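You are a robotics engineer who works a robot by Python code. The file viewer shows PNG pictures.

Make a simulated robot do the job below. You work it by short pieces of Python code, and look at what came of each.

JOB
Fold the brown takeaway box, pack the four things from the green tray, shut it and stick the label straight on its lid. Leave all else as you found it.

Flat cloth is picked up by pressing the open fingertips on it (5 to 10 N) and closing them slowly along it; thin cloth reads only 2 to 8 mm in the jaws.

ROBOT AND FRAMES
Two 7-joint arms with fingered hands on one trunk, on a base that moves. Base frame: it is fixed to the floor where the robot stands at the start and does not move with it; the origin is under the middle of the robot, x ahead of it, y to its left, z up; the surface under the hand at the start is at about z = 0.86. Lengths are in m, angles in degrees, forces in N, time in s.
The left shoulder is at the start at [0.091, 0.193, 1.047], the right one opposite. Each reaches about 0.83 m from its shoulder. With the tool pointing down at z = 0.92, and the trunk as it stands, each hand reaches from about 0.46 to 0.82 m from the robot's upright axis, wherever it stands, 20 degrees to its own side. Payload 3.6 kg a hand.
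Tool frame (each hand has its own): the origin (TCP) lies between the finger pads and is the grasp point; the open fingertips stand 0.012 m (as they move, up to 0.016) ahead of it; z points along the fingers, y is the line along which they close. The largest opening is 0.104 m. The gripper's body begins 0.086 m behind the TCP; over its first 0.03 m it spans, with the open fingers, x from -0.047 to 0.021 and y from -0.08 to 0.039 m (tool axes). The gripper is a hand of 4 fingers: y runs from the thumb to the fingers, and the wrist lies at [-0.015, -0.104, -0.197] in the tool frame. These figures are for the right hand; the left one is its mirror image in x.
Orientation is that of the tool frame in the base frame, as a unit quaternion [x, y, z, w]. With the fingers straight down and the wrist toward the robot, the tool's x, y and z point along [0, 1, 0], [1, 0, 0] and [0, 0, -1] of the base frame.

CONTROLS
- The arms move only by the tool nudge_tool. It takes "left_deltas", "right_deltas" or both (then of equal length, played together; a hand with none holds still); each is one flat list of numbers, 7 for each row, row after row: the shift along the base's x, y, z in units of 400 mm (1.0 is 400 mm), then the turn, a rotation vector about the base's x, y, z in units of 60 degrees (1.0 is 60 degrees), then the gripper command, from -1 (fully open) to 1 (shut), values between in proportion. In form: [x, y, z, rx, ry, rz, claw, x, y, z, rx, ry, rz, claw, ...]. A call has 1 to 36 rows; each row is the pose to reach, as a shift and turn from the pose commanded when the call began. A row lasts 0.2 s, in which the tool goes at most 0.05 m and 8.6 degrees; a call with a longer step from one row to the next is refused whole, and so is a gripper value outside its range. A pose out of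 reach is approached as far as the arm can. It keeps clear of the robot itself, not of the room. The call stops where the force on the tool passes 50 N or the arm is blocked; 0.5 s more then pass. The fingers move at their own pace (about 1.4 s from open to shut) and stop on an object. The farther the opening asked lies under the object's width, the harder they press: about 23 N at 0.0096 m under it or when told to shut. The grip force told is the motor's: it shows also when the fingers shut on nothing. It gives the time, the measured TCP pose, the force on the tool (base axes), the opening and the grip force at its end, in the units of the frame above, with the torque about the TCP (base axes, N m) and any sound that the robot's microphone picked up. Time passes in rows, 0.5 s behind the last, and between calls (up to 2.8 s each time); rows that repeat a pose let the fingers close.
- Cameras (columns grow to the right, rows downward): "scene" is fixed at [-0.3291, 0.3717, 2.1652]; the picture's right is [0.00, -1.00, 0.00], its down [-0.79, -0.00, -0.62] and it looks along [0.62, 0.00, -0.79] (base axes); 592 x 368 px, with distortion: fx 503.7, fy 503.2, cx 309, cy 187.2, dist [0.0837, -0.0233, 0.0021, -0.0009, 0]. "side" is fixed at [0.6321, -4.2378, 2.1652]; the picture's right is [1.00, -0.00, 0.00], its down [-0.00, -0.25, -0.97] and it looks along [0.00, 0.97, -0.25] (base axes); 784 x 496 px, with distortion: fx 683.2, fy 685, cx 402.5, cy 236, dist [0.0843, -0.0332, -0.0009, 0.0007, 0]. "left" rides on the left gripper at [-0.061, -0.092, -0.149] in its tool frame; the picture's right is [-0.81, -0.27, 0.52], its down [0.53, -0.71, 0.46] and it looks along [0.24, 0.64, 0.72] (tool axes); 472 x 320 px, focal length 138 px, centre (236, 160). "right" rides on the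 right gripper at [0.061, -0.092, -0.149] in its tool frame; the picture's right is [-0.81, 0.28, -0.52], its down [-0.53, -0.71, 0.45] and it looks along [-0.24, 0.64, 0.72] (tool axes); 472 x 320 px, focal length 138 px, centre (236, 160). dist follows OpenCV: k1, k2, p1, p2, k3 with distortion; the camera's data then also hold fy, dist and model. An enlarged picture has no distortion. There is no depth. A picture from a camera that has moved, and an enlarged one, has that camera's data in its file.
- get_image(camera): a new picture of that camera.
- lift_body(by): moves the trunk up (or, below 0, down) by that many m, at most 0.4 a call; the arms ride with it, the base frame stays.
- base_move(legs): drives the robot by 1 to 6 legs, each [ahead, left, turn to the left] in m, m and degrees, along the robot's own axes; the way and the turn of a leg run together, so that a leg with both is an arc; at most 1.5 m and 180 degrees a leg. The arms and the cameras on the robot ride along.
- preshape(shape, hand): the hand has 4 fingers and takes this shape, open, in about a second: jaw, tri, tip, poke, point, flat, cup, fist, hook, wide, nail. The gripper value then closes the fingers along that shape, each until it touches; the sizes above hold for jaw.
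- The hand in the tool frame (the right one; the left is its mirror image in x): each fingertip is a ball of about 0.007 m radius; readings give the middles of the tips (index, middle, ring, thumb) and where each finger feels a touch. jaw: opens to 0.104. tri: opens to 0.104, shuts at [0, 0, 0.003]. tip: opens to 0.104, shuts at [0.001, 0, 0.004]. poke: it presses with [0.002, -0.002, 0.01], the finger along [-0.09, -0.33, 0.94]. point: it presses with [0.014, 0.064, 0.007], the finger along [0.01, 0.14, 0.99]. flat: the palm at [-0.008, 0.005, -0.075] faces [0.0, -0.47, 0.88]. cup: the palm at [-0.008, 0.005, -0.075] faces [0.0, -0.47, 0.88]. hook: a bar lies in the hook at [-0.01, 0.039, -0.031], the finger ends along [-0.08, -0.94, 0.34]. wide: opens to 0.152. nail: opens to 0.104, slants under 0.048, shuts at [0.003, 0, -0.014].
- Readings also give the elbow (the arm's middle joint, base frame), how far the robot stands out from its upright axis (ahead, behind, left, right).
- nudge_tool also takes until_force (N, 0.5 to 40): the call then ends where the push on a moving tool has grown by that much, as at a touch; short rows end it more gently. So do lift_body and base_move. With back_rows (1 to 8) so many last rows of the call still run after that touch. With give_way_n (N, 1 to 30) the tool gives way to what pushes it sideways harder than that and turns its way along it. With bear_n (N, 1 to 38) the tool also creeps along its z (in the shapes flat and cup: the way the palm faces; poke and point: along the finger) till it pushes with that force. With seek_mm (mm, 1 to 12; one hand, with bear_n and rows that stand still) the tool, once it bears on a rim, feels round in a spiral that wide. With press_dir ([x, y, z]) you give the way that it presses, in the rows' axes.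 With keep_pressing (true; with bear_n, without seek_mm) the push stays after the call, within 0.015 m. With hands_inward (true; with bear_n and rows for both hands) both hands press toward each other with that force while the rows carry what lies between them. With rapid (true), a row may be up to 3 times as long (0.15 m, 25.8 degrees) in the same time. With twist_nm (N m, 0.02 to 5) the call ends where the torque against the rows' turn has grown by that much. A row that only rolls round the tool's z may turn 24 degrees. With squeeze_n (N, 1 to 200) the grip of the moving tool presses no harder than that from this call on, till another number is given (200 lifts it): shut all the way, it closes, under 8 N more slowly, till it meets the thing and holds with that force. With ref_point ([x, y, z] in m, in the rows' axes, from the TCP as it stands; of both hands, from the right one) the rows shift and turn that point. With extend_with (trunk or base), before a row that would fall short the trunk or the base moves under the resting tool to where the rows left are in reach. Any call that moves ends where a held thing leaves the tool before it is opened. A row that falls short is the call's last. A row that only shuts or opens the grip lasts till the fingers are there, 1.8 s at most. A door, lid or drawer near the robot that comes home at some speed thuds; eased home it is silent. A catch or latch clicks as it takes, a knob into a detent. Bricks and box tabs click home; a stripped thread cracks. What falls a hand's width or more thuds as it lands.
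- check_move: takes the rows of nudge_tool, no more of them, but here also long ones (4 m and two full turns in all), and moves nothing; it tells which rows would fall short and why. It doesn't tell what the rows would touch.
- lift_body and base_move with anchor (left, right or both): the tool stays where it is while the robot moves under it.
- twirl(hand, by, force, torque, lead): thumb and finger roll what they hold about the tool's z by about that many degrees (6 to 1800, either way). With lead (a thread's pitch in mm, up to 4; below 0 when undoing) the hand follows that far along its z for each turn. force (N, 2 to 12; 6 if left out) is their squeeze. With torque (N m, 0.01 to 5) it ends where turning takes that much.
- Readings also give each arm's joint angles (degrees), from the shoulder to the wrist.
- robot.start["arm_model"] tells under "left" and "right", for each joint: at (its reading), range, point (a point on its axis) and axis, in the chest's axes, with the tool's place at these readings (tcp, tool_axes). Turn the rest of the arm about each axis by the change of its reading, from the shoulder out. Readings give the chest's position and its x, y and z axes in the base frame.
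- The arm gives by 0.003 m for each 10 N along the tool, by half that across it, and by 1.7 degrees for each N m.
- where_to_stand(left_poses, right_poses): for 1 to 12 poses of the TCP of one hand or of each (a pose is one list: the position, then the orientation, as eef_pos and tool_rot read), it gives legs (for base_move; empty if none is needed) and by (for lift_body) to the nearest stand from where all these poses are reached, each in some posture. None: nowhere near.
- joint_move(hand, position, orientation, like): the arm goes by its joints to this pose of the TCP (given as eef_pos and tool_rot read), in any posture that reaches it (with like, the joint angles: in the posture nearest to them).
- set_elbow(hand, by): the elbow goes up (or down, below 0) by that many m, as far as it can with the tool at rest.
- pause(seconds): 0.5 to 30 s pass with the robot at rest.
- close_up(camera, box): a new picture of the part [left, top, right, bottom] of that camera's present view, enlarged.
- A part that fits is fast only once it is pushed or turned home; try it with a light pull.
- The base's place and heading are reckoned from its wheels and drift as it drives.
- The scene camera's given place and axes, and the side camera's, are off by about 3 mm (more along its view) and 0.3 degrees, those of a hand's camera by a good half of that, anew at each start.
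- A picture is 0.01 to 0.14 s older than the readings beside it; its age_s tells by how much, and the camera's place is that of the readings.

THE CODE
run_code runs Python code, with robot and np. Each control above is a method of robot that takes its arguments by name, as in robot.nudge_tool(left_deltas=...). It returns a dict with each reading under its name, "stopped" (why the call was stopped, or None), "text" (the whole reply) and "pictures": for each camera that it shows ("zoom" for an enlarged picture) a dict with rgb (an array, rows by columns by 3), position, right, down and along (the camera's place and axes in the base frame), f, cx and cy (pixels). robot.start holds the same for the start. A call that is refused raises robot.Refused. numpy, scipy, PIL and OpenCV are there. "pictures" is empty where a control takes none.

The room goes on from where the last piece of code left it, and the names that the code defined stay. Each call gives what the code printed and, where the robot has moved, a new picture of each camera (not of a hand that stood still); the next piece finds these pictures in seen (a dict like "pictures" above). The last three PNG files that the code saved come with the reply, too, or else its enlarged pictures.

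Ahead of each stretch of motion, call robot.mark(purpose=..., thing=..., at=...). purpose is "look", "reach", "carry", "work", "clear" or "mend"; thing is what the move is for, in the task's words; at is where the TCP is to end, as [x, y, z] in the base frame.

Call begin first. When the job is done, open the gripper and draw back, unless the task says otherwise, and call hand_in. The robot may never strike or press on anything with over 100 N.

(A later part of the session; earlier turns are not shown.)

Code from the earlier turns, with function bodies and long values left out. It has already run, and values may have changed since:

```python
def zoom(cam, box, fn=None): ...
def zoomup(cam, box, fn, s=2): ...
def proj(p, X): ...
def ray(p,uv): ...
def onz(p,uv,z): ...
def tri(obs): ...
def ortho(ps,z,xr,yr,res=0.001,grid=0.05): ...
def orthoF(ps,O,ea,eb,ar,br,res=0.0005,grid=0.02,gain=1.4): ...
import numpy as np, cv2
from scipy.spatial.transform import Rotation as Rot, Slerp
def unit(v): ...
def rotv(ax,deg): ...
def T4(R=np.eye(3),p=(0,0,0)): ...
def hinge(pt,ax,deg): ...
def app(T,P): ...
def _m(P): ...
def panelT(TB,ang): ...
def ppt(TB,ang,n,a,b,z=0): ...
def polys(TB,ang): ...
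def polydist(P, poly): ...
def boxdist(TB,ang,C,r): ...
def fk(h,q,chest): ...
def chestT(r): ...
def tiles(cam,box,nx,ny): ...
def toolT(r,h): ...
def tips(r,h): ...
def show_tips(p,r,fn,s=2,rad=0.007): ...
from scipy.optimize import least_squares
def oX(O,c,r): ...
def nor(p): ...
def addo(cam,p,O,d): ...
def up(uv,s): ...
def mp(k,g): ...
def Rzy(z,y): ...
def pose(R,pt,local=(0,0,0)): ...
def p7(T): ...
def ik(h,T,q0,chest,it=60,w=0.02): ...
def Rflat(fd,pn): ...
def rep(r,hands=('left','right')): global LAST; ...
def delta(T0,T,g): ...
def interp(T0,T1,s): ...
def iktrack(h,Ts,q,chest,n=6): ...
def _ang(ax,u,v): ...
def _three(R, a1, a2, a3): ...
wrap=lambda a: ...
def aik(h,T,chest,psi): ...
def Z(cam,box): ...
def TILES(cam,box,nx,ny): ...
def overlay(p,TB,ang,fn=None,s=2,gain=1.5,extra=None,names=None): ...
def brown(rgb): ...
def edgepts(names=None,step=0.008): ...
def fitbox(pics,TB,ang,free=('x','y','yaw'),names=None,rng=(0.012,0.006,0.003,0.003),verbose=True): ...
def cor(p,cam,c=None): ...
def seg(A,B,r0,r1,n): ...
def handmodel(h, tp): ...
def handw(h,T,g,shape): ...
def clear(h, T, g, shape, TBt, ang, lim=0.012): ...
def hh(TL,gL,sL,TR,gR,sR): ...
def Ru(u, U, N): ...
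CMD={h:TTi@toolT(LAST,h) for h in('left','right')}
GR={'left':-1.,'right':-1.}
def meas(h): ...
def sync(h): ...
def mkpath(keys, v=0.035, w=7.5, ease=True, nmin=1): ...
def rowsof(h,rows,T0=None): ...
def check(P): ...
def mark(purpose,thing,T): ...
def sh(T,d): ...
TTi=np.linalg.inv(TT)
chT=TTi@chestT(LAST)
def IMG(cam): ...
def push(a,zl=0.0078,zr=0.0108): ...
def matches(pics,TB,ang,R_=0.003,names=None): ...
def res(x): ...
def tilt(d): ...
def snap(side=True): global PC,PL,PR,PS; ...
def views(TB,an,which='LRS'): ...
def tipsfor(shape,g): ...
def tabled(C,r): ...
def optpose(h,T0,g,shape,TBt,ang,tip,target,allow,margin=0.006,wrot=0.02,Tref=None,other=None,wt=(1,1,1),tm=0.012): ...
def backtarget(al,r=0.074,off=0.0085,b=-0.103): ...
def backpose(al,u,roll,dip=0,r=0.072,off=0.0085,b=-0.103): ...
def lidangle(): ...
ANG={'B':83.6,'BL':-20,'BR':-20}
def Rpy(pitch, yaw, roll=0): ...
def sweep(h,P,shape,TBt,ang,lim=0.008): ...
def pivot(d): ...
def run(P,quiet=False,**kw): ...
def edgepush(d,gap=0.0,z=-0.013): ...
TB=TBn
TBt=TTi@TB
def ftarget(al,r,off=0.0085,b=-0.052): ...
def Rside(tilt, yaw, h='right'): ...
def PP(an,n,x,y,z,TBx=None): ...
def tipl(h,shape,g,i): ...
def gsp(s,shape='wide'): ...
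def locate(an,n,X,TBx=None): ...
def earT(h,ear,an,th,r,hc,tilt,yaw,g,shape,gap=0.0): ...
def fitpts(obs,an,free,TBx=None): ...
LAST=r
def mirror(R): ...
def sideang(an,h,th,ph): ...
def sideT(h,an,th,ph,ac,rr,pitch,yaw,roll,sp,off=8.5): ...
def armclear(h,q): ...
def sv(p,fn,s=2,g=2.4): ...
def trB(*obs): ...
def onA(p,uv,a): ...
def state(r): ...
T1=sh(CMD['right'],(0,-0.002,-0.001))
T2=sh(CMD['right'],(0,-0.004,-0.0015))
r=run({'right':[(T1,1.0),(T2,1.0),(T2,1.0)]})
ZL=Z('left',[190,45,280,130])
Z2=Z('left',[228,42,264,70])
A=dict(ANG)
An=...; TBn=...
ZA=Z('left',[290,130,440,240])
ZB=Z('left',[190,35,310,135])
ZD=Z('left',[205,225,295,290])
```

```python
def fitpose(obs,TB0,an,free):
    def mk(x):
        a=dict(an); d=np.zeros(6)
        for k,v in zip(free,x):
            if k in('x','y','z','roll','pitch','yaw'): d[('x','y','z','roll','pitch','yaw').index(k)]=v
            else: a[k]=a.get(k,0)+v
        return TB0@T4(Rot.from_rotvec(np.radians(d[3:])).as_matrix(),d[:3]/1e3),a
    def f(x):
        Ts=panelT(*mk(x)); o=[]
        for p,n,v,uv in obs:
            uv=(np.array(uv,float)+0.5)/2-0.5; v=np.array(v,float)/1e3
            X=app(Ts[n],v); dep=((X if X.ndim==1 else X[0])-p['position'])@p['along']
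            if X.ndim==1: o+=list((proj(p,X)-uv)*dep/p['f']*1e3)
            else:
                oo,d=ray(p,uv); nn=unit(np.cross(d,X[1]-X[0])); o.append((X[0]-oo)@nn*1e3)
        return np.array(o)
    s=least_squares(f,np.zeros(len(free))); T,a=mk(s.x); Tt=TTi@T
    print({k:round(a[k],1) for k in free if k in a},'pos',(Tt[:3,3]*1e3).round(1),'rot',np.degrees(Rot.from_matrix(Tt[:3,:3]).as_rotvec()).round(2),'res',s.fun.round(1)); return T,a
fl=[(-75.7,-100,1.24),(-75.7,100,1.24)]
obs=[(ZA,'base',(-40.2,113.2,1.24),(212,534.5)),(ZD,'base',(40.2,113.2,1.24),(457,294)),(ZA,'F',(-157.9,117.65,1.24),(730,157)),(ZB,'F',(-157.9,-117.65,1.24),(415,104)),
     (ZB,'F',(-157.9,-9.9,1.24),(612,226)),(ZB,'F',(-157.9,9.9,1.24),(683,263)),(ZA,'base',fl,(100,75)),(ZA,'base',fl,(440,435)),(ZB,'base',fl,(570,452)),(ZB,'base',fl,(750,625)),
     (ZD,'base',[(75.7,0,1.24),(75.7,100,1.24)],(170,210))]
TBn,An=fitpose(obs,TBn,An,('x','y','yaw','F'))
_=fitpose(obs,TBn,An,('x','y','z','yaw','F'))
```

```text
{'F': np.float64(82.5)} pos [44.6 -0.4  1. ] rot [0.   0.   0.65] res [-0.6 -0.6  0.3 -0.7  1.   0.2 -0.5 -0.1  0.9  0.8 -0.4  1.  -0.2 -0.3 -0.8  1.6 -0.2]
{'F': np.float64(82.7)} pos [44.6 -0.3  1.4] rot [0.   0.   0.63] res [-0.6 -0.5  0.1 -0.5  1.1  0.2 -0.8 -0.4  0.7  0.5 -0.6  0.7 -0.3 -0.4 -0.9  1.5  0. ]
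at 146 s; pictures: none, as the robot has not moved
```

```python
TB=TBn; TBt=TTi@TB; ANG=dict(An); ANG['F']=82.5; sync('left'); sync('right')
def holdF(F,sp,pitch=62,yaw=24,bf=5,zt=9.3):
    R=mirror(Rpy(pitch,yaw,0)); g=gsp(sp,'jaw'); a=dict(ANG); a['F']=F
    T=pose(R,(0.03,bf/1e3,zt/1e3),tipl('left','jaw',g,1))
    tp=app(T,np.array([tipl('left','jaw',g,j) for j in range(4)])); T=sh(T,(0,0,zt/1e3-tp[:3,2].min()))
    L=locate(a,'F',app(T,tipl('left','jaw',g,3))); T=sh(T,((-8.5-L[2])/1e3,0,0))
    return T,g,a
T2,g2,a2=holdF(88.5,86); fm=app(T2,tipl('left','jaw',g2,1))
g1=gsp(98,'jaw'); T1=pose(T2[:3,:3],fm,tipl('left','jaw',g1,1))
for T,g,a in((T1,g1,ANG),(T2,g2,a2)):
    tp=app(T,np.array([tipl('left','jaw',g,j) for j in range(4)])); print((T[:3,3]*1e3).round(),(tp*1e3).round().tolist(),locate(a,'F',tp[3]).round(1),clear('left',T,g,'jaw',TBt,a),hh(T,g,'jaw',CMD['right'],0.3,'jaw'))
k1=T4(mirror(Rpy(80,72,0)),[0.05,0.042,0.07]); k2=T4(mirror(Rpy(66,42,0)),[0.012,0.034,0.098]); k3=sh(T1,(-0.004,0,0.05)); k4=sh(T1,(0,0,0.004))
P=mkpath({'left':[(k1,g1),(k2,g1),(k3,g1),(k4,g1)]},v=0.025,w=7.5)
sweep('left',P,'jaw',TBt,ANG,0.010); check(P); print([hh(T,g,'jaw',CMD['right'],0.3,'jaw') for T,g in P['left']])
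for (qq,e,pts) in iktrack('left',[p[0] for p in P['left'][::2]]+[T1],np.array(LAST['left_joint angles']),chT,n=2): print(qq.round(),round(e*1e3,1),(pts[3]*1e3).round(),(pts[5]*1e3).round())
```

```text
[-12.  14.  -9.] [[27.0, -10.0, 10.0], [34.0, 5.0, 9.0], [40.0, 21.0, 13.0], [-50.0, 31.0, -35.0]] [-43.5  32.  -21.9] F:palm-15 base:tip1+0 F:prox+1 base:tip0+1 TABLE:tip1+2 base:tip2+4 49(prox,mid)
[-8. 12. -5.] [[27.0, -10.0, 10.0], [34.0, 5.0, 9.0], [40.0, 21.0, 13.0], [-40.0, 26.0, -29.0]] [-46.8  27.6  -8.5] F:palm-16 F:prox-2 base:tip1+0 base:tip0+1 TABLE:tip1+2 base:tip2+4 F:thm+8 base:thm+8 47(prox,mid)
  row 8 F:thm+4 F:tht+5
  row 9 F:thm-5 F:tht-5
  row 10 F:tht+9 F:thm+10
  row 12 F:palm-5 F:prox+5
  row 13 F:palm-16 F:prox+1 base:tip1+4 base:tip0+5 TABLE:tip1+6 base:tip2+8
14 rows: ['left hand would fall short: row 7, 8, 9, 10, 11, 12, 13, 14 (row 7: joint 4 at its end (1 is at the shoulder); short by 0.003 m and 2.0 degrees; another posture of the arm reaches the last pose; with extend_with the robot looks for a place from which the rows are in reach)']
['48(prox,prox)', '46(mid,prox)', '45(mid,prox)', '48(mid,prox)', '50(tip0,prox)', '52(tip0,prox)', '54(tip0,prox)', '55(tip0,prox)', '54(tip0,prox)', '44(tip0,prox)', '37(mid,prox)', '38(mid,prox)', '44(prox,prox)', '48(prox,mid)']
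[ 68.  43. -55. 115.  78. -67. -31.] 0.2 [-102.  385.  171.] [ 68. 154. 218.]
[ 64.  48. -49. 125.  74. -61. -15.] 0.1 [-124.  408.  178.] [ 33. 173. 243.]
[ 57.  53. -45. 135.  61. -55.   2.] 0.1 [-152.  426.  177.] [-12. 183. 247.]
[ 47.  53. -41. 143.  39. -55.  22.] 20.4 [-185.  430.  161.] [-58. 181. 236.]
[ 34.  48. -41. 143.  13. -63.  35.] 94.1 [-222.  409.  122.] [-86. 163. 192.]
[ 19.  35. -52. 143. -25. -65.  41.] 62.8 [-291.  351.   70.] [-163.  102.  143.]
[ 15.  35. -52. 142. -30. -57.  46.] 0.1 [-308.  354.   73.] [-177.  103.  132.]
[ 15.  35. -52. 139. -32. -54.  48.] 0.0 [-311.  354.   74.] [-175.  103.  116.]
at 146 s; pictures: scene, side
```

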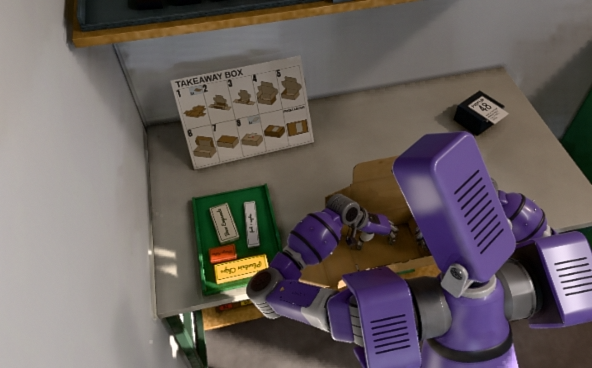

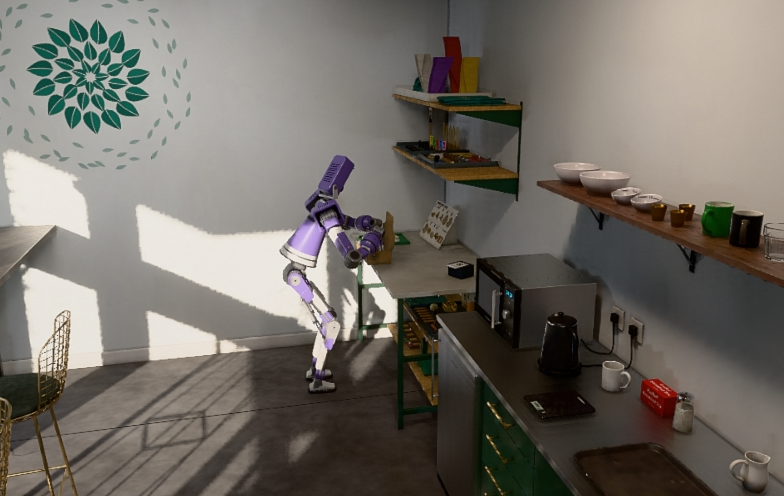

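```python
def holdF(F,sp,pitch,yaw,bf=0,zt=9.3):
    R=mirror(Rpy(pitch,yaw,0)); g=gsp(sp,'jaw'); a=dict(ANG); a['F']=F
    T=pose(R,(0.02,bf/1e3,zt/1e3),tipl('left','jaw',g,1))
    tp=app(T,np.array([tipl('left','jaw',g,j) for j in range(4)])); T=sh(T,(0,0,zt/1e3-tp[:3,2].min()))
    for k in range(30):
        C,rr,Lb=handw('left',T,g,'jaw'); m=np.array([l in('tht','thm','thb') for l in Lb]); d=boxdist(TBt,a,C[m],rr[m])['F']
        if d.min()<0.0003: break
        T=sh(T,(d.min()*0.9,0,0))
    return T,g,a,Lb[m][d.argmin()]
qL=np.array(LAST['left_joint angles'])
for pitch,yaw,sp in [(105,35,104),(115,35,104),(115,45,104),(122,35,104),(122,45,104),(128,40,104)]:
    T,g,a,lb=holdF(88.5,sp,pitch,yaw); tp=app(T,np.array([tipl('left','jaw',g,j) for j in range(4)]))
    qq,e,pts=iktrack('left',[T],qL,chT)[0]
    print(pitch,yaw,lb,(T[:3,3]*1e3).round(),(tp[[1,3]]*1e3).round().tolist(),clear('left',T,g,'jaw',TBt,a),hh(T,g,'jaw',CMD['right'],0.3,'jaw')); print('     ',qq.round(),round(e*1e3,1),(pts[3]*1e3).round(),(pts[5]*1e3).round())
print((fk('left',qL,chT)[1][1]*1e3).round())
```

```text
105 35 thb [-23.  19.  28.] [[23.0, 0.0, 9.0], [-65.0, 48.0, 38.0]] F:thb+0 base:tip1+0 base:tip0+1 F:thm+2 TABLE:tip1+2 base:tip2+4 24(prox,prox)
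      [  65.   30.  -63.  136.   39. -102.   47.] 0.1 [-89. 325. 132.] [-56.  60. 245.]
115 35 thm [-22.  17.  36.] [[21.0, 0.0, 9.0], [-62.0, 45.0, 55.0]] F:thm+0 base:tip1+0 base:tip0+1 TABLE:tip1+2 base:tip2+4 F:thb+5 16(prox,prox)
      [  73.   26.  -65.  129.   51. -107.   50.] 0.0 [-56. 303. 154.] [-23.  36. 259.]
115 45 thm [-20.  24.  36.] [[20.0, -0.0, 9.0], [-54.0, 58.0, 55.0]] F:thm-5 base:tip1+0 base:tip0+1 TABLE:tip1+2 base:tip2+4 F:thb+5 F:tht+6 16(prox,prox)
      [  74.   28.  -65.  128.   54. -104.   40.] 0.0 [-55. 312. 160.] [-17.  43. 259.]
122 35 thm [-20.  15.  41.] [[20.0, 0.0, 9.0], [-58.0, 41.0, 66.0]] F:thm-1 base:tip1+0 base:tip0+1 TABLE:tip1+2 base:tip2+4 F:tht+9 base:mid+10 12(prox,prox)
      [  78.   24.  -67.  122.   59. -109.   51.] 0.0 [-38. 289. 169.] [  1.  18. 264.]
122 45 thm [-17.  22.  41.] [[20.0, 0.0, 9.0], [-49.0, 54.0, 66.0]] F:thm-6 base:tip1+0 F:tht+1 base:tip0+1 TABLE:tip1+2 base:tip2+4 base:mid+10 10(prox,prox)
      [  79.   24.  -68.  122.   60. -107.   41.] 0.0 [-36. 293. 174.] [  5.  21. 264.]
128 40 thm [-16.  16.  45.] [[20.0, 0.0, 9.0], [-49.0, 43.0, 75.0]] F:thm-3 F:tht-1 base:tip1+0 base:tip0+1 TABLE:tip1+2 base:tip2+3 base:mid+9 8(prox,prox)
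      [  82.   21.  -69.  116.   65. -110.   46.] 0.0 [-24. 276. 183.] [ 23.   2. 265.]
[-282.  191.  340.]
at 146 s; pictures: none, as the robot has not moved
```

```python
def fmid(T,g): return app(T,tipl('left','jaw',g,1))
R=mirror(Rpy(108,34,0)); g1=-1.0
T1=pose(R,(0.020,0.038,0.0093),tipl('left','jaw',g1,1))
for sp in (118.5,112,106,100,94):
    g=gsp(sp,'jaw'); T=pose(R,fmid(T1,g1),tipl('left','jaw',g,1))
    for F in (82.5,88.5):
        a=dict(ANG); a['F']=F; print(sp,F,(T[:3,3]*1e3).round(),clear('left',T,g,'jaw',TBt,a),hh(T,g,'jaw',CMD['right'],0.3,'jaw'))
k1=T4(mirror(Rpy(100,76,0)),[0.048,0.048,0.060]); k2=T4(mirror(Rpy(110,52,0)),[0.005,0.060,0.092]); k3=T4(mirror(Rpy(110,37,0)),T1[:3,3]+[-0.003,0,0.05]); k4=sh(T1,(0,0,0.004))
P=mkpath({'left':[(k1,-0.8),(k2,g1),(k3,g1),(k4,g1)]},v=0.022,w=7.5)
sweep('left',P,'jaw',TBt,ANG,0.010); check(P); print([hh(T,g,'jaw',CMD['right'],0.3,'jaw') for T,g in P['left']])
for (qq,e,pts) in iktrack('left',[p[0] for p in P['left'][::2]]+[T1],qL,chT,n=2): print(qq.round(),round(e*1e3,1),(pts[3]*1e3).round(),(pts[5]*1e3).round())
```

```text
118.5 82.5 [-32.  60.  31.] base:tip1+0 base:tip0+1 TABLE:tip1+2 F:thb+4 base:tip2+4 F:thm+6 63(prox,prox)
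118.5 88.5 [-32.  60.  31.] base:tip1+0 base:tip0+1 TABLE:tip1+2 base:tip2+4 F:thb+10 63(prox,prox)
112 82.5 [-29.  58.  31.] base:tip1+0 F:thb+1 base:tip0+1 F:thm+2 TABLE:tip1+2 base:tip2+4 61(prox,prox)
112 88.5 [-29.  58.  31.] base:tip1+0 base:tip0+1 TABLE:tip1+2 base:tip2+4 F:thb+7 F:thm+9 61(prox,prox)
106 82.5 [-27.  56.  30.] F:thm-2 F:thb-1 base:tip1+0 base:tip0+1 TABLE:tip1+2 base:tip2+4 60(prox,prox)
106 88.5 [-27.  56.  30.] base:tip1+0 base:tip0+1 TABLE:tip1+2 F:thb+3 base:tip2+4 F:thm+5 60(prox,prox)
100 82.5 [-24.  55.  30.] F:thm-6 F:thb-3 base:tip1+0 base:tip0+1 TABLE:tip1+2 base:tip2+4 F:tht+12 58(prox,prox)
100 88.5 [-24.  55.  30.] F:thb+0 base:tip1+0 base:tip0+1 F:thm+2 TABLE:tip1+2 base:tip2+4 58(prox,prox)
94 82.5 [-22.  53.  29.] F:thm-9 F:thb-4 base:tip1+0 base:tip0+1 TABLE:tip1+2 base:tip2+4 F:tht+8 57(prox,prox)
94 88.5 [-22.  53.  29.] F:thb-3 F:thm-1 base:tip1+0 base:tip0+1 TABLE:tip1+2 base:tip2+4 57(prox,prox)
  row 0 base:tip0+9 base:tip1+9
  row 10 base:tip1+4 base:tip0+5 TABLE:tip1+6 F:thb+7 F:thm+7 base:tip2+8
11 rows: ['every row is in reach']
['47(prox,prox)', '42(prox,prox)', '43(mid,prox)', '46(mid,prox)', '51(mid,prox)', '55(mid,prox)', '57(mid,prox)', '61(mid,prox)', '63(prox,prox)', '63(prox,prox)', '63(prox,prox)']
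[ 70.  41. -56. 115.  76. -71. -28.] 0.0 [-91. 377. 174.] [ 69. 141. 225.]
[ 76.  40. -58. 122.  69. -82.  -4.] 0.1 [-71. 369. 191.] [ 45. 117. 274.]
[ 80.  38. -58. 128.  67. -94.  16.] 0.0 [-56. 360. 202.] [ 20. 100. 304.]
[  80.   37.  -59.  135.   64. -101.   38.] 0.0 [-55. 357. 201.] [-18.  92. 312.]
[  77.   38.  -62.  141.   57. -104.   53.] 0.0 [-66. 360. 187.] [-53.  91. 294.]
[ 71.  40. -65. 140.  47. -99.  51.] 0.0 [-88. 368. 168.] [-55.  94. 255.]
[ 70.  40. -65. 140.  46. -98.  50.] 0.0 [-90. 368. 166.] [-55.  94. 251.]
at 146 s; pictures: scene, side
```

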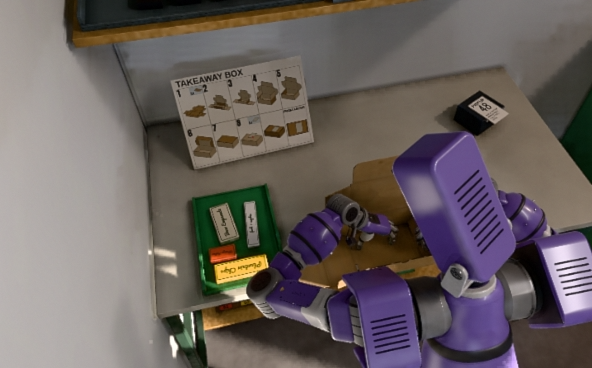

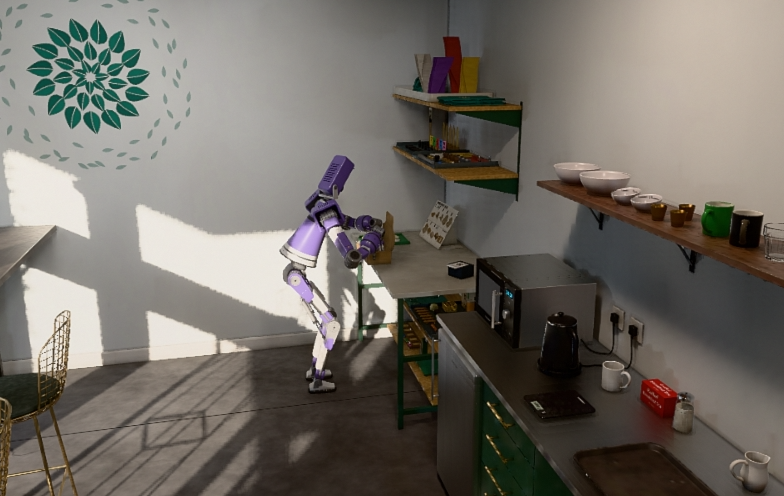

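```python
GR['right']=0.28
P['right']=[(CMD['right'],0.28)]*len(P['left'])
mark('mend','front wall of the box: set it upright',k4)
r=run(P); snap(); views(TB,ANG,'LRS')
for h in('left','right'): print((app(TTi,tips(r,h))*1e3).round().tolist())
```

```text
t 149.6 stopped: None
left T-pos [-33.   59.   35.9] F [-1.1  0.3  0. ] w 0.0976 gf 0.1 q [72.6, 40.8, -67.3, 140.1, 48.0, -96.7, 52.2] elb [-86. 376. 175.]
right T-pos [   5.  -112.9   46.3] F [0.3 0.3 0.9] w 0.0361 gf 0.1 q [46.7, 43.4, -26.8, 126.7, 79.1, -86.3, -37.3] elb [-177. -400.  132.]
  | right_touch: [[0.0062, 0.0212, 0.0065], [-0.0111, 0.0215, 0.0073], -, [0.0011, -0.0165, 0.0033]]
  | left joints allow a turn about the tool's z of: [230.0, -100.0]
  | right joints allow a turn about the tool's z of: [50.0, -180.0]
  err left [-1.  -0.8  0.5] [-0.2  0.1  0.3]
  err right [-1.7 -1.8 -1. ] [-0.2  0.  -0. ]
[[5.0, 27.0, 16.0], [19.0, 38.0, 14.0], [28.0, 51.0, 18.0], [-80.0, 90.0, 52.0]]
[[-1.0, -87.0, 42.0], [16.0, -86.0, 43.0], [32.0, -87.0, 47.0], [4.0, -136.0, 43.0]]
at 150 s; pictures: scene, right, left, side, a.png, b.png, c.png
```

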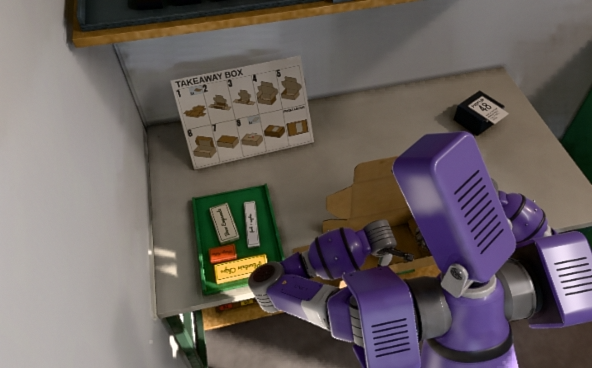

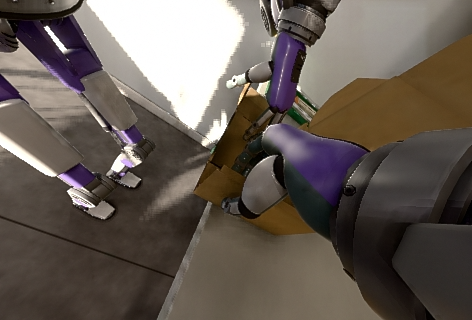

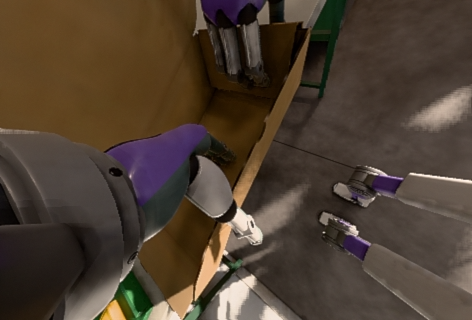

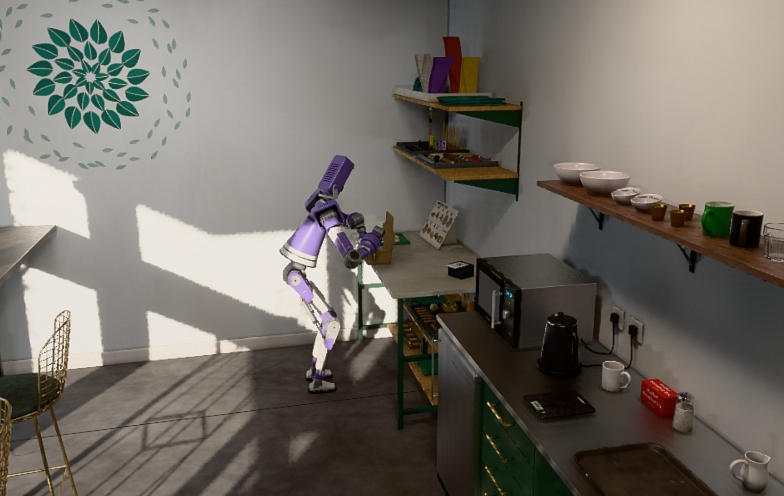

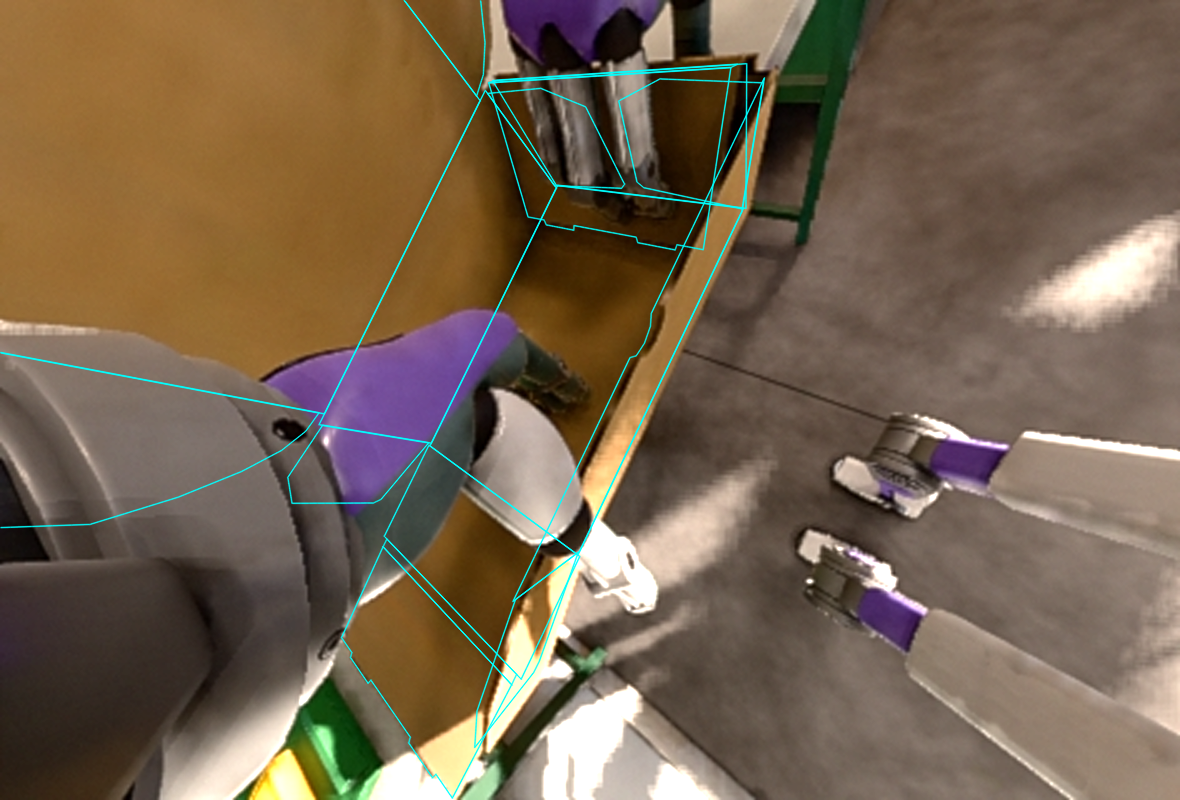

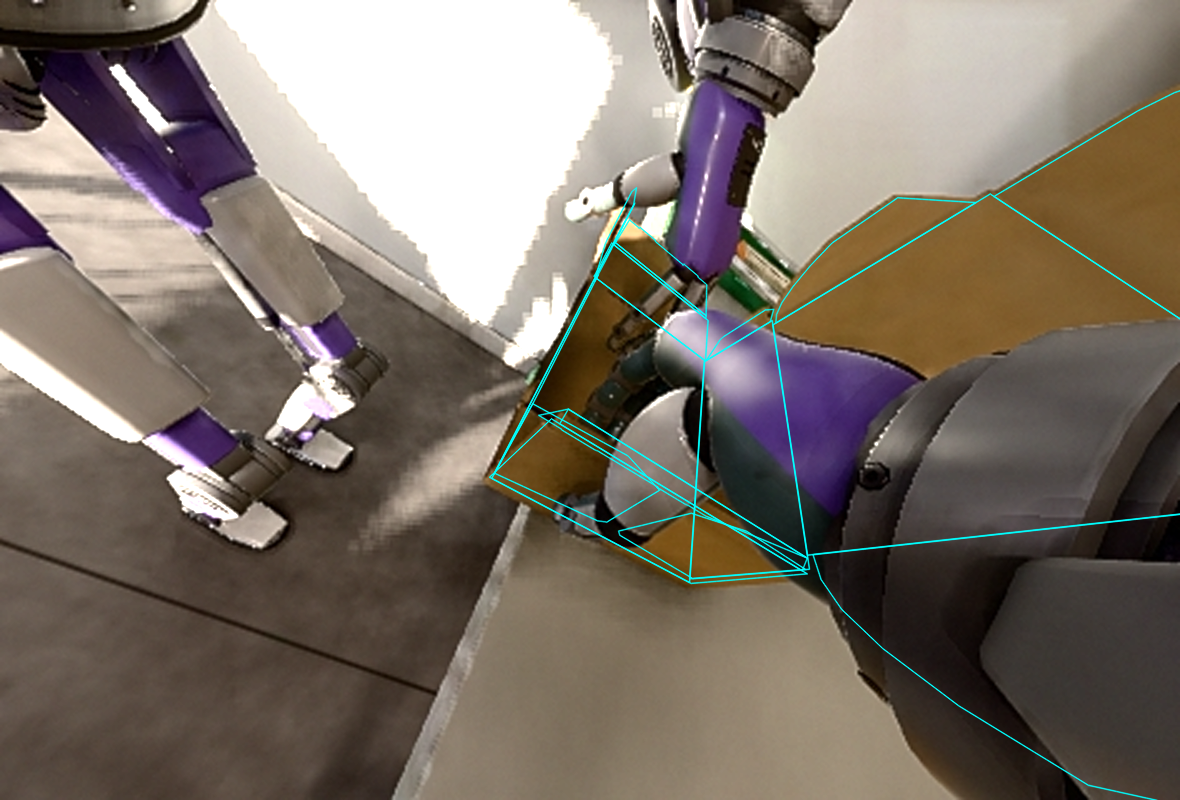

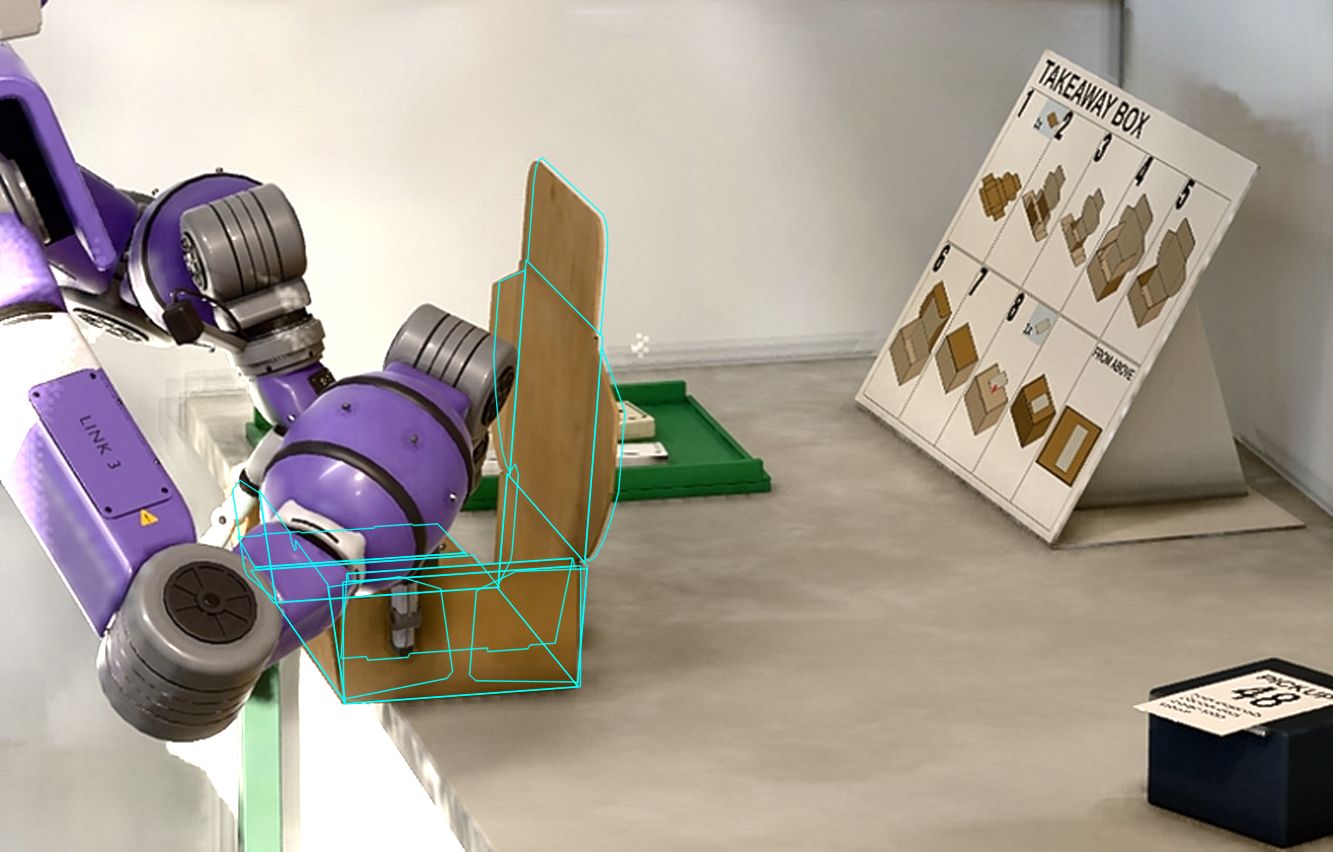

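```python
TB=TB@T4(np.eye(3),[-0.0028,-0.001,0]); TBt=TTi@TB
Ta=sh(T1,(0.004,0,0)); Tb=sh(Ta,(0,0,-0.005)); Tc=sh(Ta,(0,0,-0.009))
g2=gsp(106,'jaw'); Td=pose(Tc[:3,:3],fmid(Tc,-1),tipl('left','jaw',g2,1)); Tm=interp(Tc,Td,0.5)
P={'left':[(Ta,-1),(Tb,-1),(Tc,-1),(Tm,(g2-1)/2),(Td,g2),(Td,g2)]}
mark('mend','front wall of the box: push it upright',Td)
r=run(P); rep(r,['right']); snap(); A=dict(ANG); A['F']=88
ZR=Z('right',[180,70,290,200]); overlay(ZR,TB,A,'a.png',s=2,gain=2.0,names=['F','base','oR']); overlay(PL,TB,A,'b.png',s=2.5)
for h in('left','right'): print((app(TTi,tips(r,h))*1e3).round().tolist())
```

```text
t 151.3 stopped: None
left T-pos [-23.   55.9  27.8] F [-3.   3.3 16.6] w 0.0945 gf 5.1 q [72.7, 41.0, -68.8, 138.2, 45.5, -93.6, 51.2] elb [-86. 376. 175.]
  | left_touch: [[-0.0093, 0.0571, 0.0096], [0.0091, 0.0526, 0.0116], -, [-0.0002, -0.0311, -0.0476]]
  | right_touch: [[0.0057, 0.0214, 0.0075], [-0.0112, 0.0201, 0.0065], -, [-0.0005, -0.0168, 0.0021]]
  | left joints allow a turn about the tool's z of: [230.0, -100.0]
  err left [-0.2 -0.4  6.4] [-1.1 -1.5  0.2]
t 151.3 stopped: None
right T-pos [   3.8 -111.7   45.5] F [ 1.3  0.8 -0.2] w 0.0353 gf 0.1 q [46.7, 43.4, -26.8, 126.6, 79.0, -86.3, -37.4] elb [-177. -400.  132.]
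  | left_touch: [[-0.0093, 0.0571, 0.0096], [0.0091, 0.0526, 0.0116], -, [-0.0002, -0.0311, -0.0476]]
  | right_touch: [[0.0057, 0.0214, 0.0075], [-0.0112, 0.0201, 0.0065], -, [-0.0005, -0.0168, 0.0021]]
  | left joints allow a turn about the tool's z of: [230.0, -100.0]
[[15.0, 24.0, 8.0], [23.0, 38.0, 11.0], [32.0, 52.0, 15.0], [-65.0, 84.0, 38.0]]
[[-2.0, -86.0, 41.0], [15.0, -86.0, 42.0], [31.0, -86.0, 46.0], [4.0, -134.0, 42.0]]
at 151 s; pictures: scene, left, side, a.png, b.png
```

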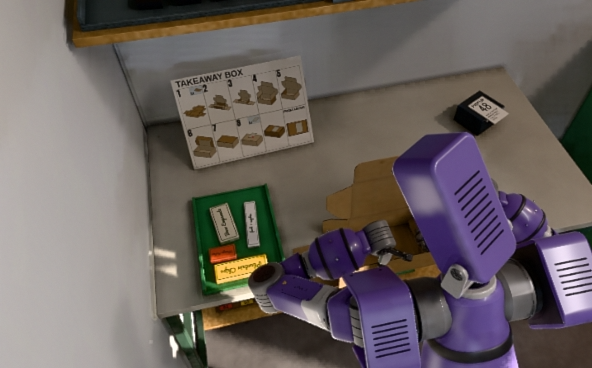

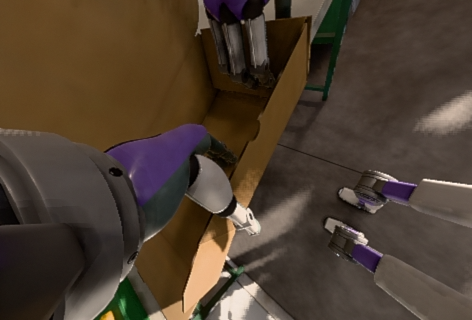

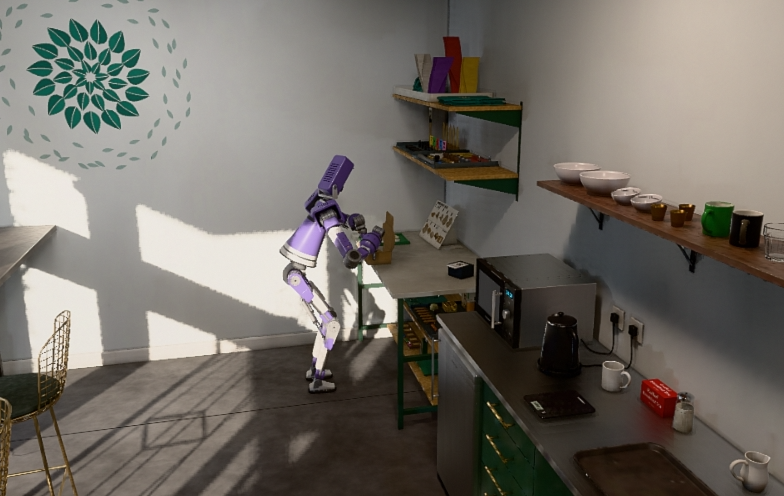

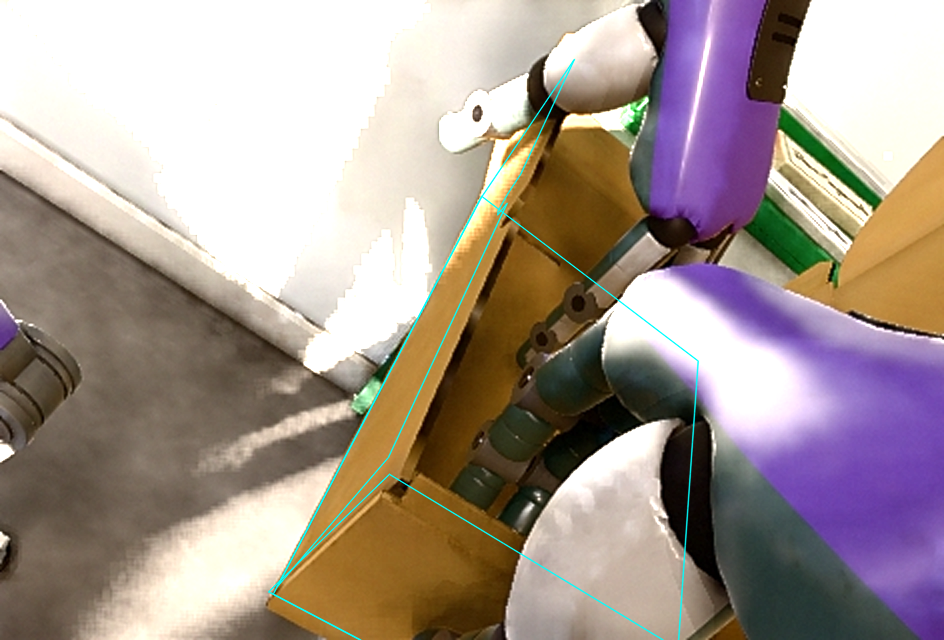

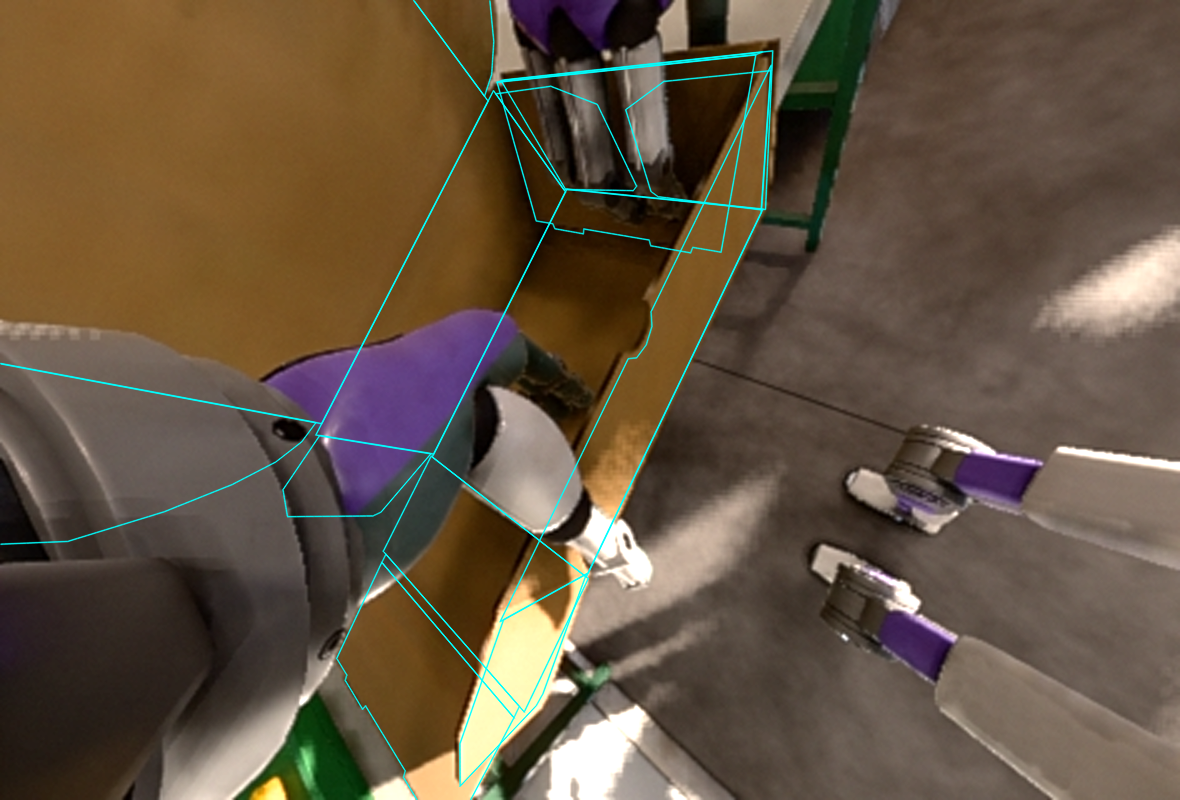

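```python
ANG['F']=90
Tq=sh(CMD['right'],(0,-0.002,-0.001))
mark('work','press the right inner wall out against the ears',Tq)
r=run({'right':[(Tq,1.0)]*8}); rep(r,['left']); state(r); snap()
ZL=Z('left',[180,5,330,125]); ZR=Z('right',[180,140,270,225]); sv(ZL,'a.png'); sv(ZR,'b.png')
```

```text
t 153.1 stopped: None
right T-pos [   4.7 -119.7   44.3] F [  0.1 -11.6  -0.4] w 0.013 gf 22.8 q [46.2, 44.1, -26.3, 126.4, 79.3, -86.3, -38.1] elb [-181. -403.  132.]
  | left_mean force: [-4.32, 5.79, 16.85]
  | left_touch: [[-0.0086, 0.0573, 0.0101], [0.0086, 0.0514, 0.012], -, [-0.0001, -0.0308, -0.0469]]
  | right_mean force: [3.0, -11.32, 0.04]
  | right_touch: [[0.0062, 0.0043, 0.0015], [-0.0107, 0.0041, 0.0011], -, [0.0003, -0.0053, 0.001]]
  | right joints allow a turn about the tool's z of: [50.0, -180.0]
  err right [-1.9 -6.6 -2. ] [-0.6  0.2 -0.1]
t 153.1 stopped: None
left T-pos [-21.1  57.2  27.3] F [-2.3  6.9 16.9] w 0.0939 gf 4.9 q [72.6, 41.2, -68.8, 138.3, 45.3, -93.6, 51.4] elb [-88. 375. 177.]
  | left_mean force: [-4.32, 5.79, 16.85]
  | left_touch: [[-0.0086, 0.0573, 0.0101], [0.0086, 0.0514, 0.012], -, [-0.0001, -0.0308, -0.0469]]
  | right_mean force: [3.0, -11.32, 0.04]
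  | right_touch: [[0.0062, 0.0043, 0.0015], [-0.0107, 0.0041, 0.0011], -, [0.0003, -0.0053, 0.001]]
  | right joints allow a turn about the tool's z of: [50.0, -180.0]
tips(box) [[-44.2, -108.9, 40.9], [-27.2, -108.2, 42.6], [-11.4, -105.4, 42.4], [-38.4, -127.3, 42.0]] torque [0.01, -0.01, 0.07]
at 153 s; pictures: scene, right, side, a.png, b.png
```

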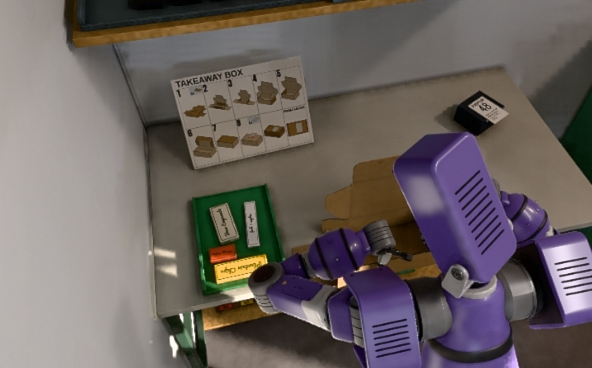

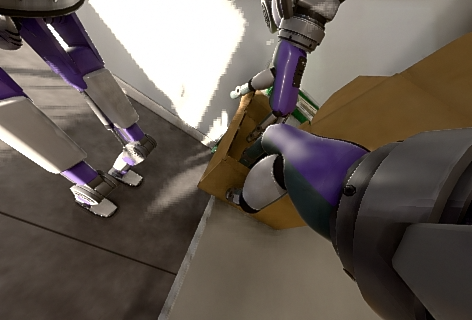

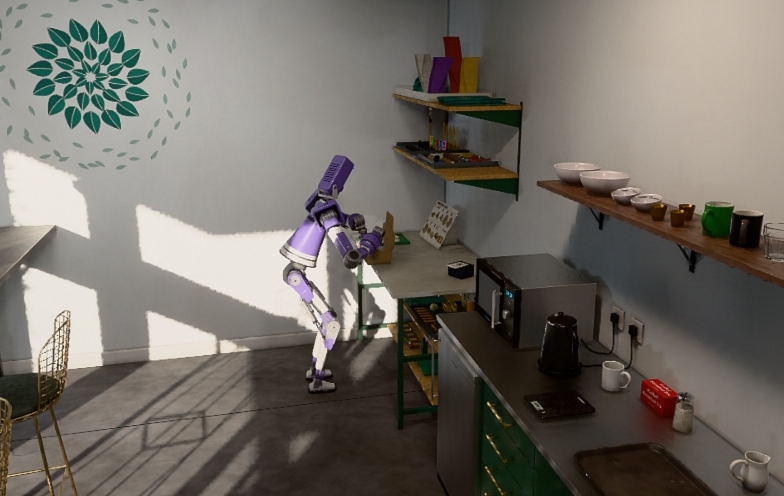

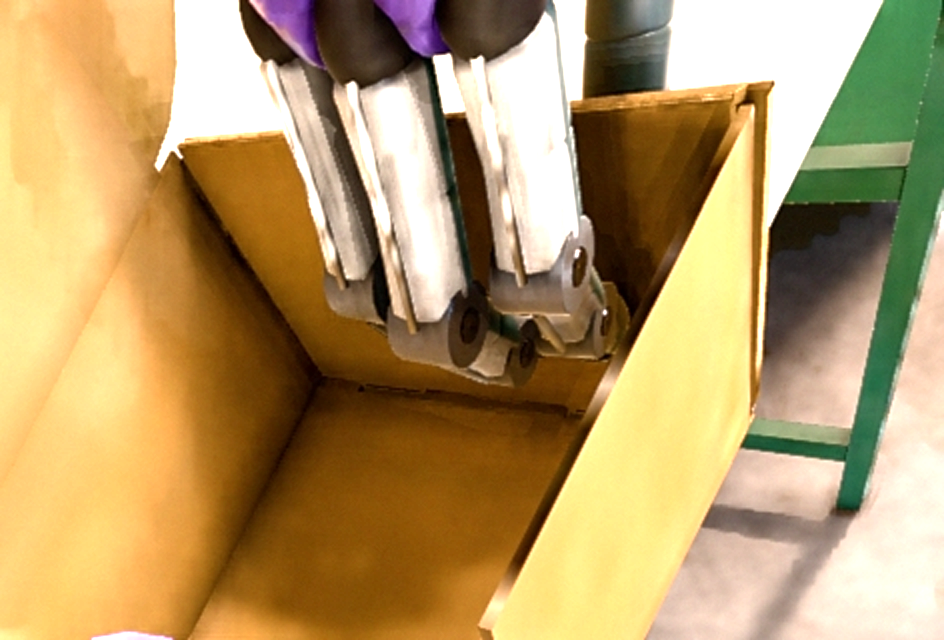

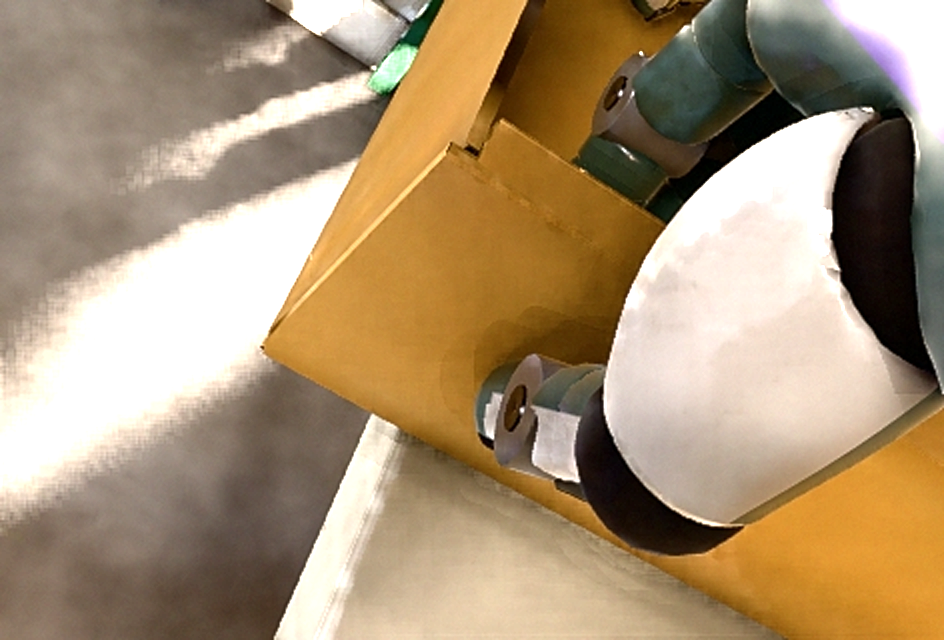

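```python
print(r['text'].split('\n')[-6:])
Z1=Z('left',[228,62,288,102]); sv(Z1,'a.png',g=4.0)
Z2=Z('scene',[405,215,445,265]); sv(Z2,'b.png',g=2.5)
Z3=Z('side',[372,248,396,270]); sv(Z3,'c.png',g=1.8)
```

```text
["right joints allow a turn about the tool's z of: [50.0, -180.0]", 'trunk travel left (down, up): [-0.433, 0.103]', 'robot x, y, heading: [0.0687, 0.0501, 13.0]', 'stands out: [0.418, 0.26, 0.448, 0.478]', 'chest position: [0.1123, 0.0571, 1.2104]', 'chest axes: [[0.8818, 0.2058, -0.4244], [-0.2271, 0.9739, 0.0005], [0.4135, 0.0959, 0.9055]]']
at 153 s; pictures: a.png, b.png, c.png
```

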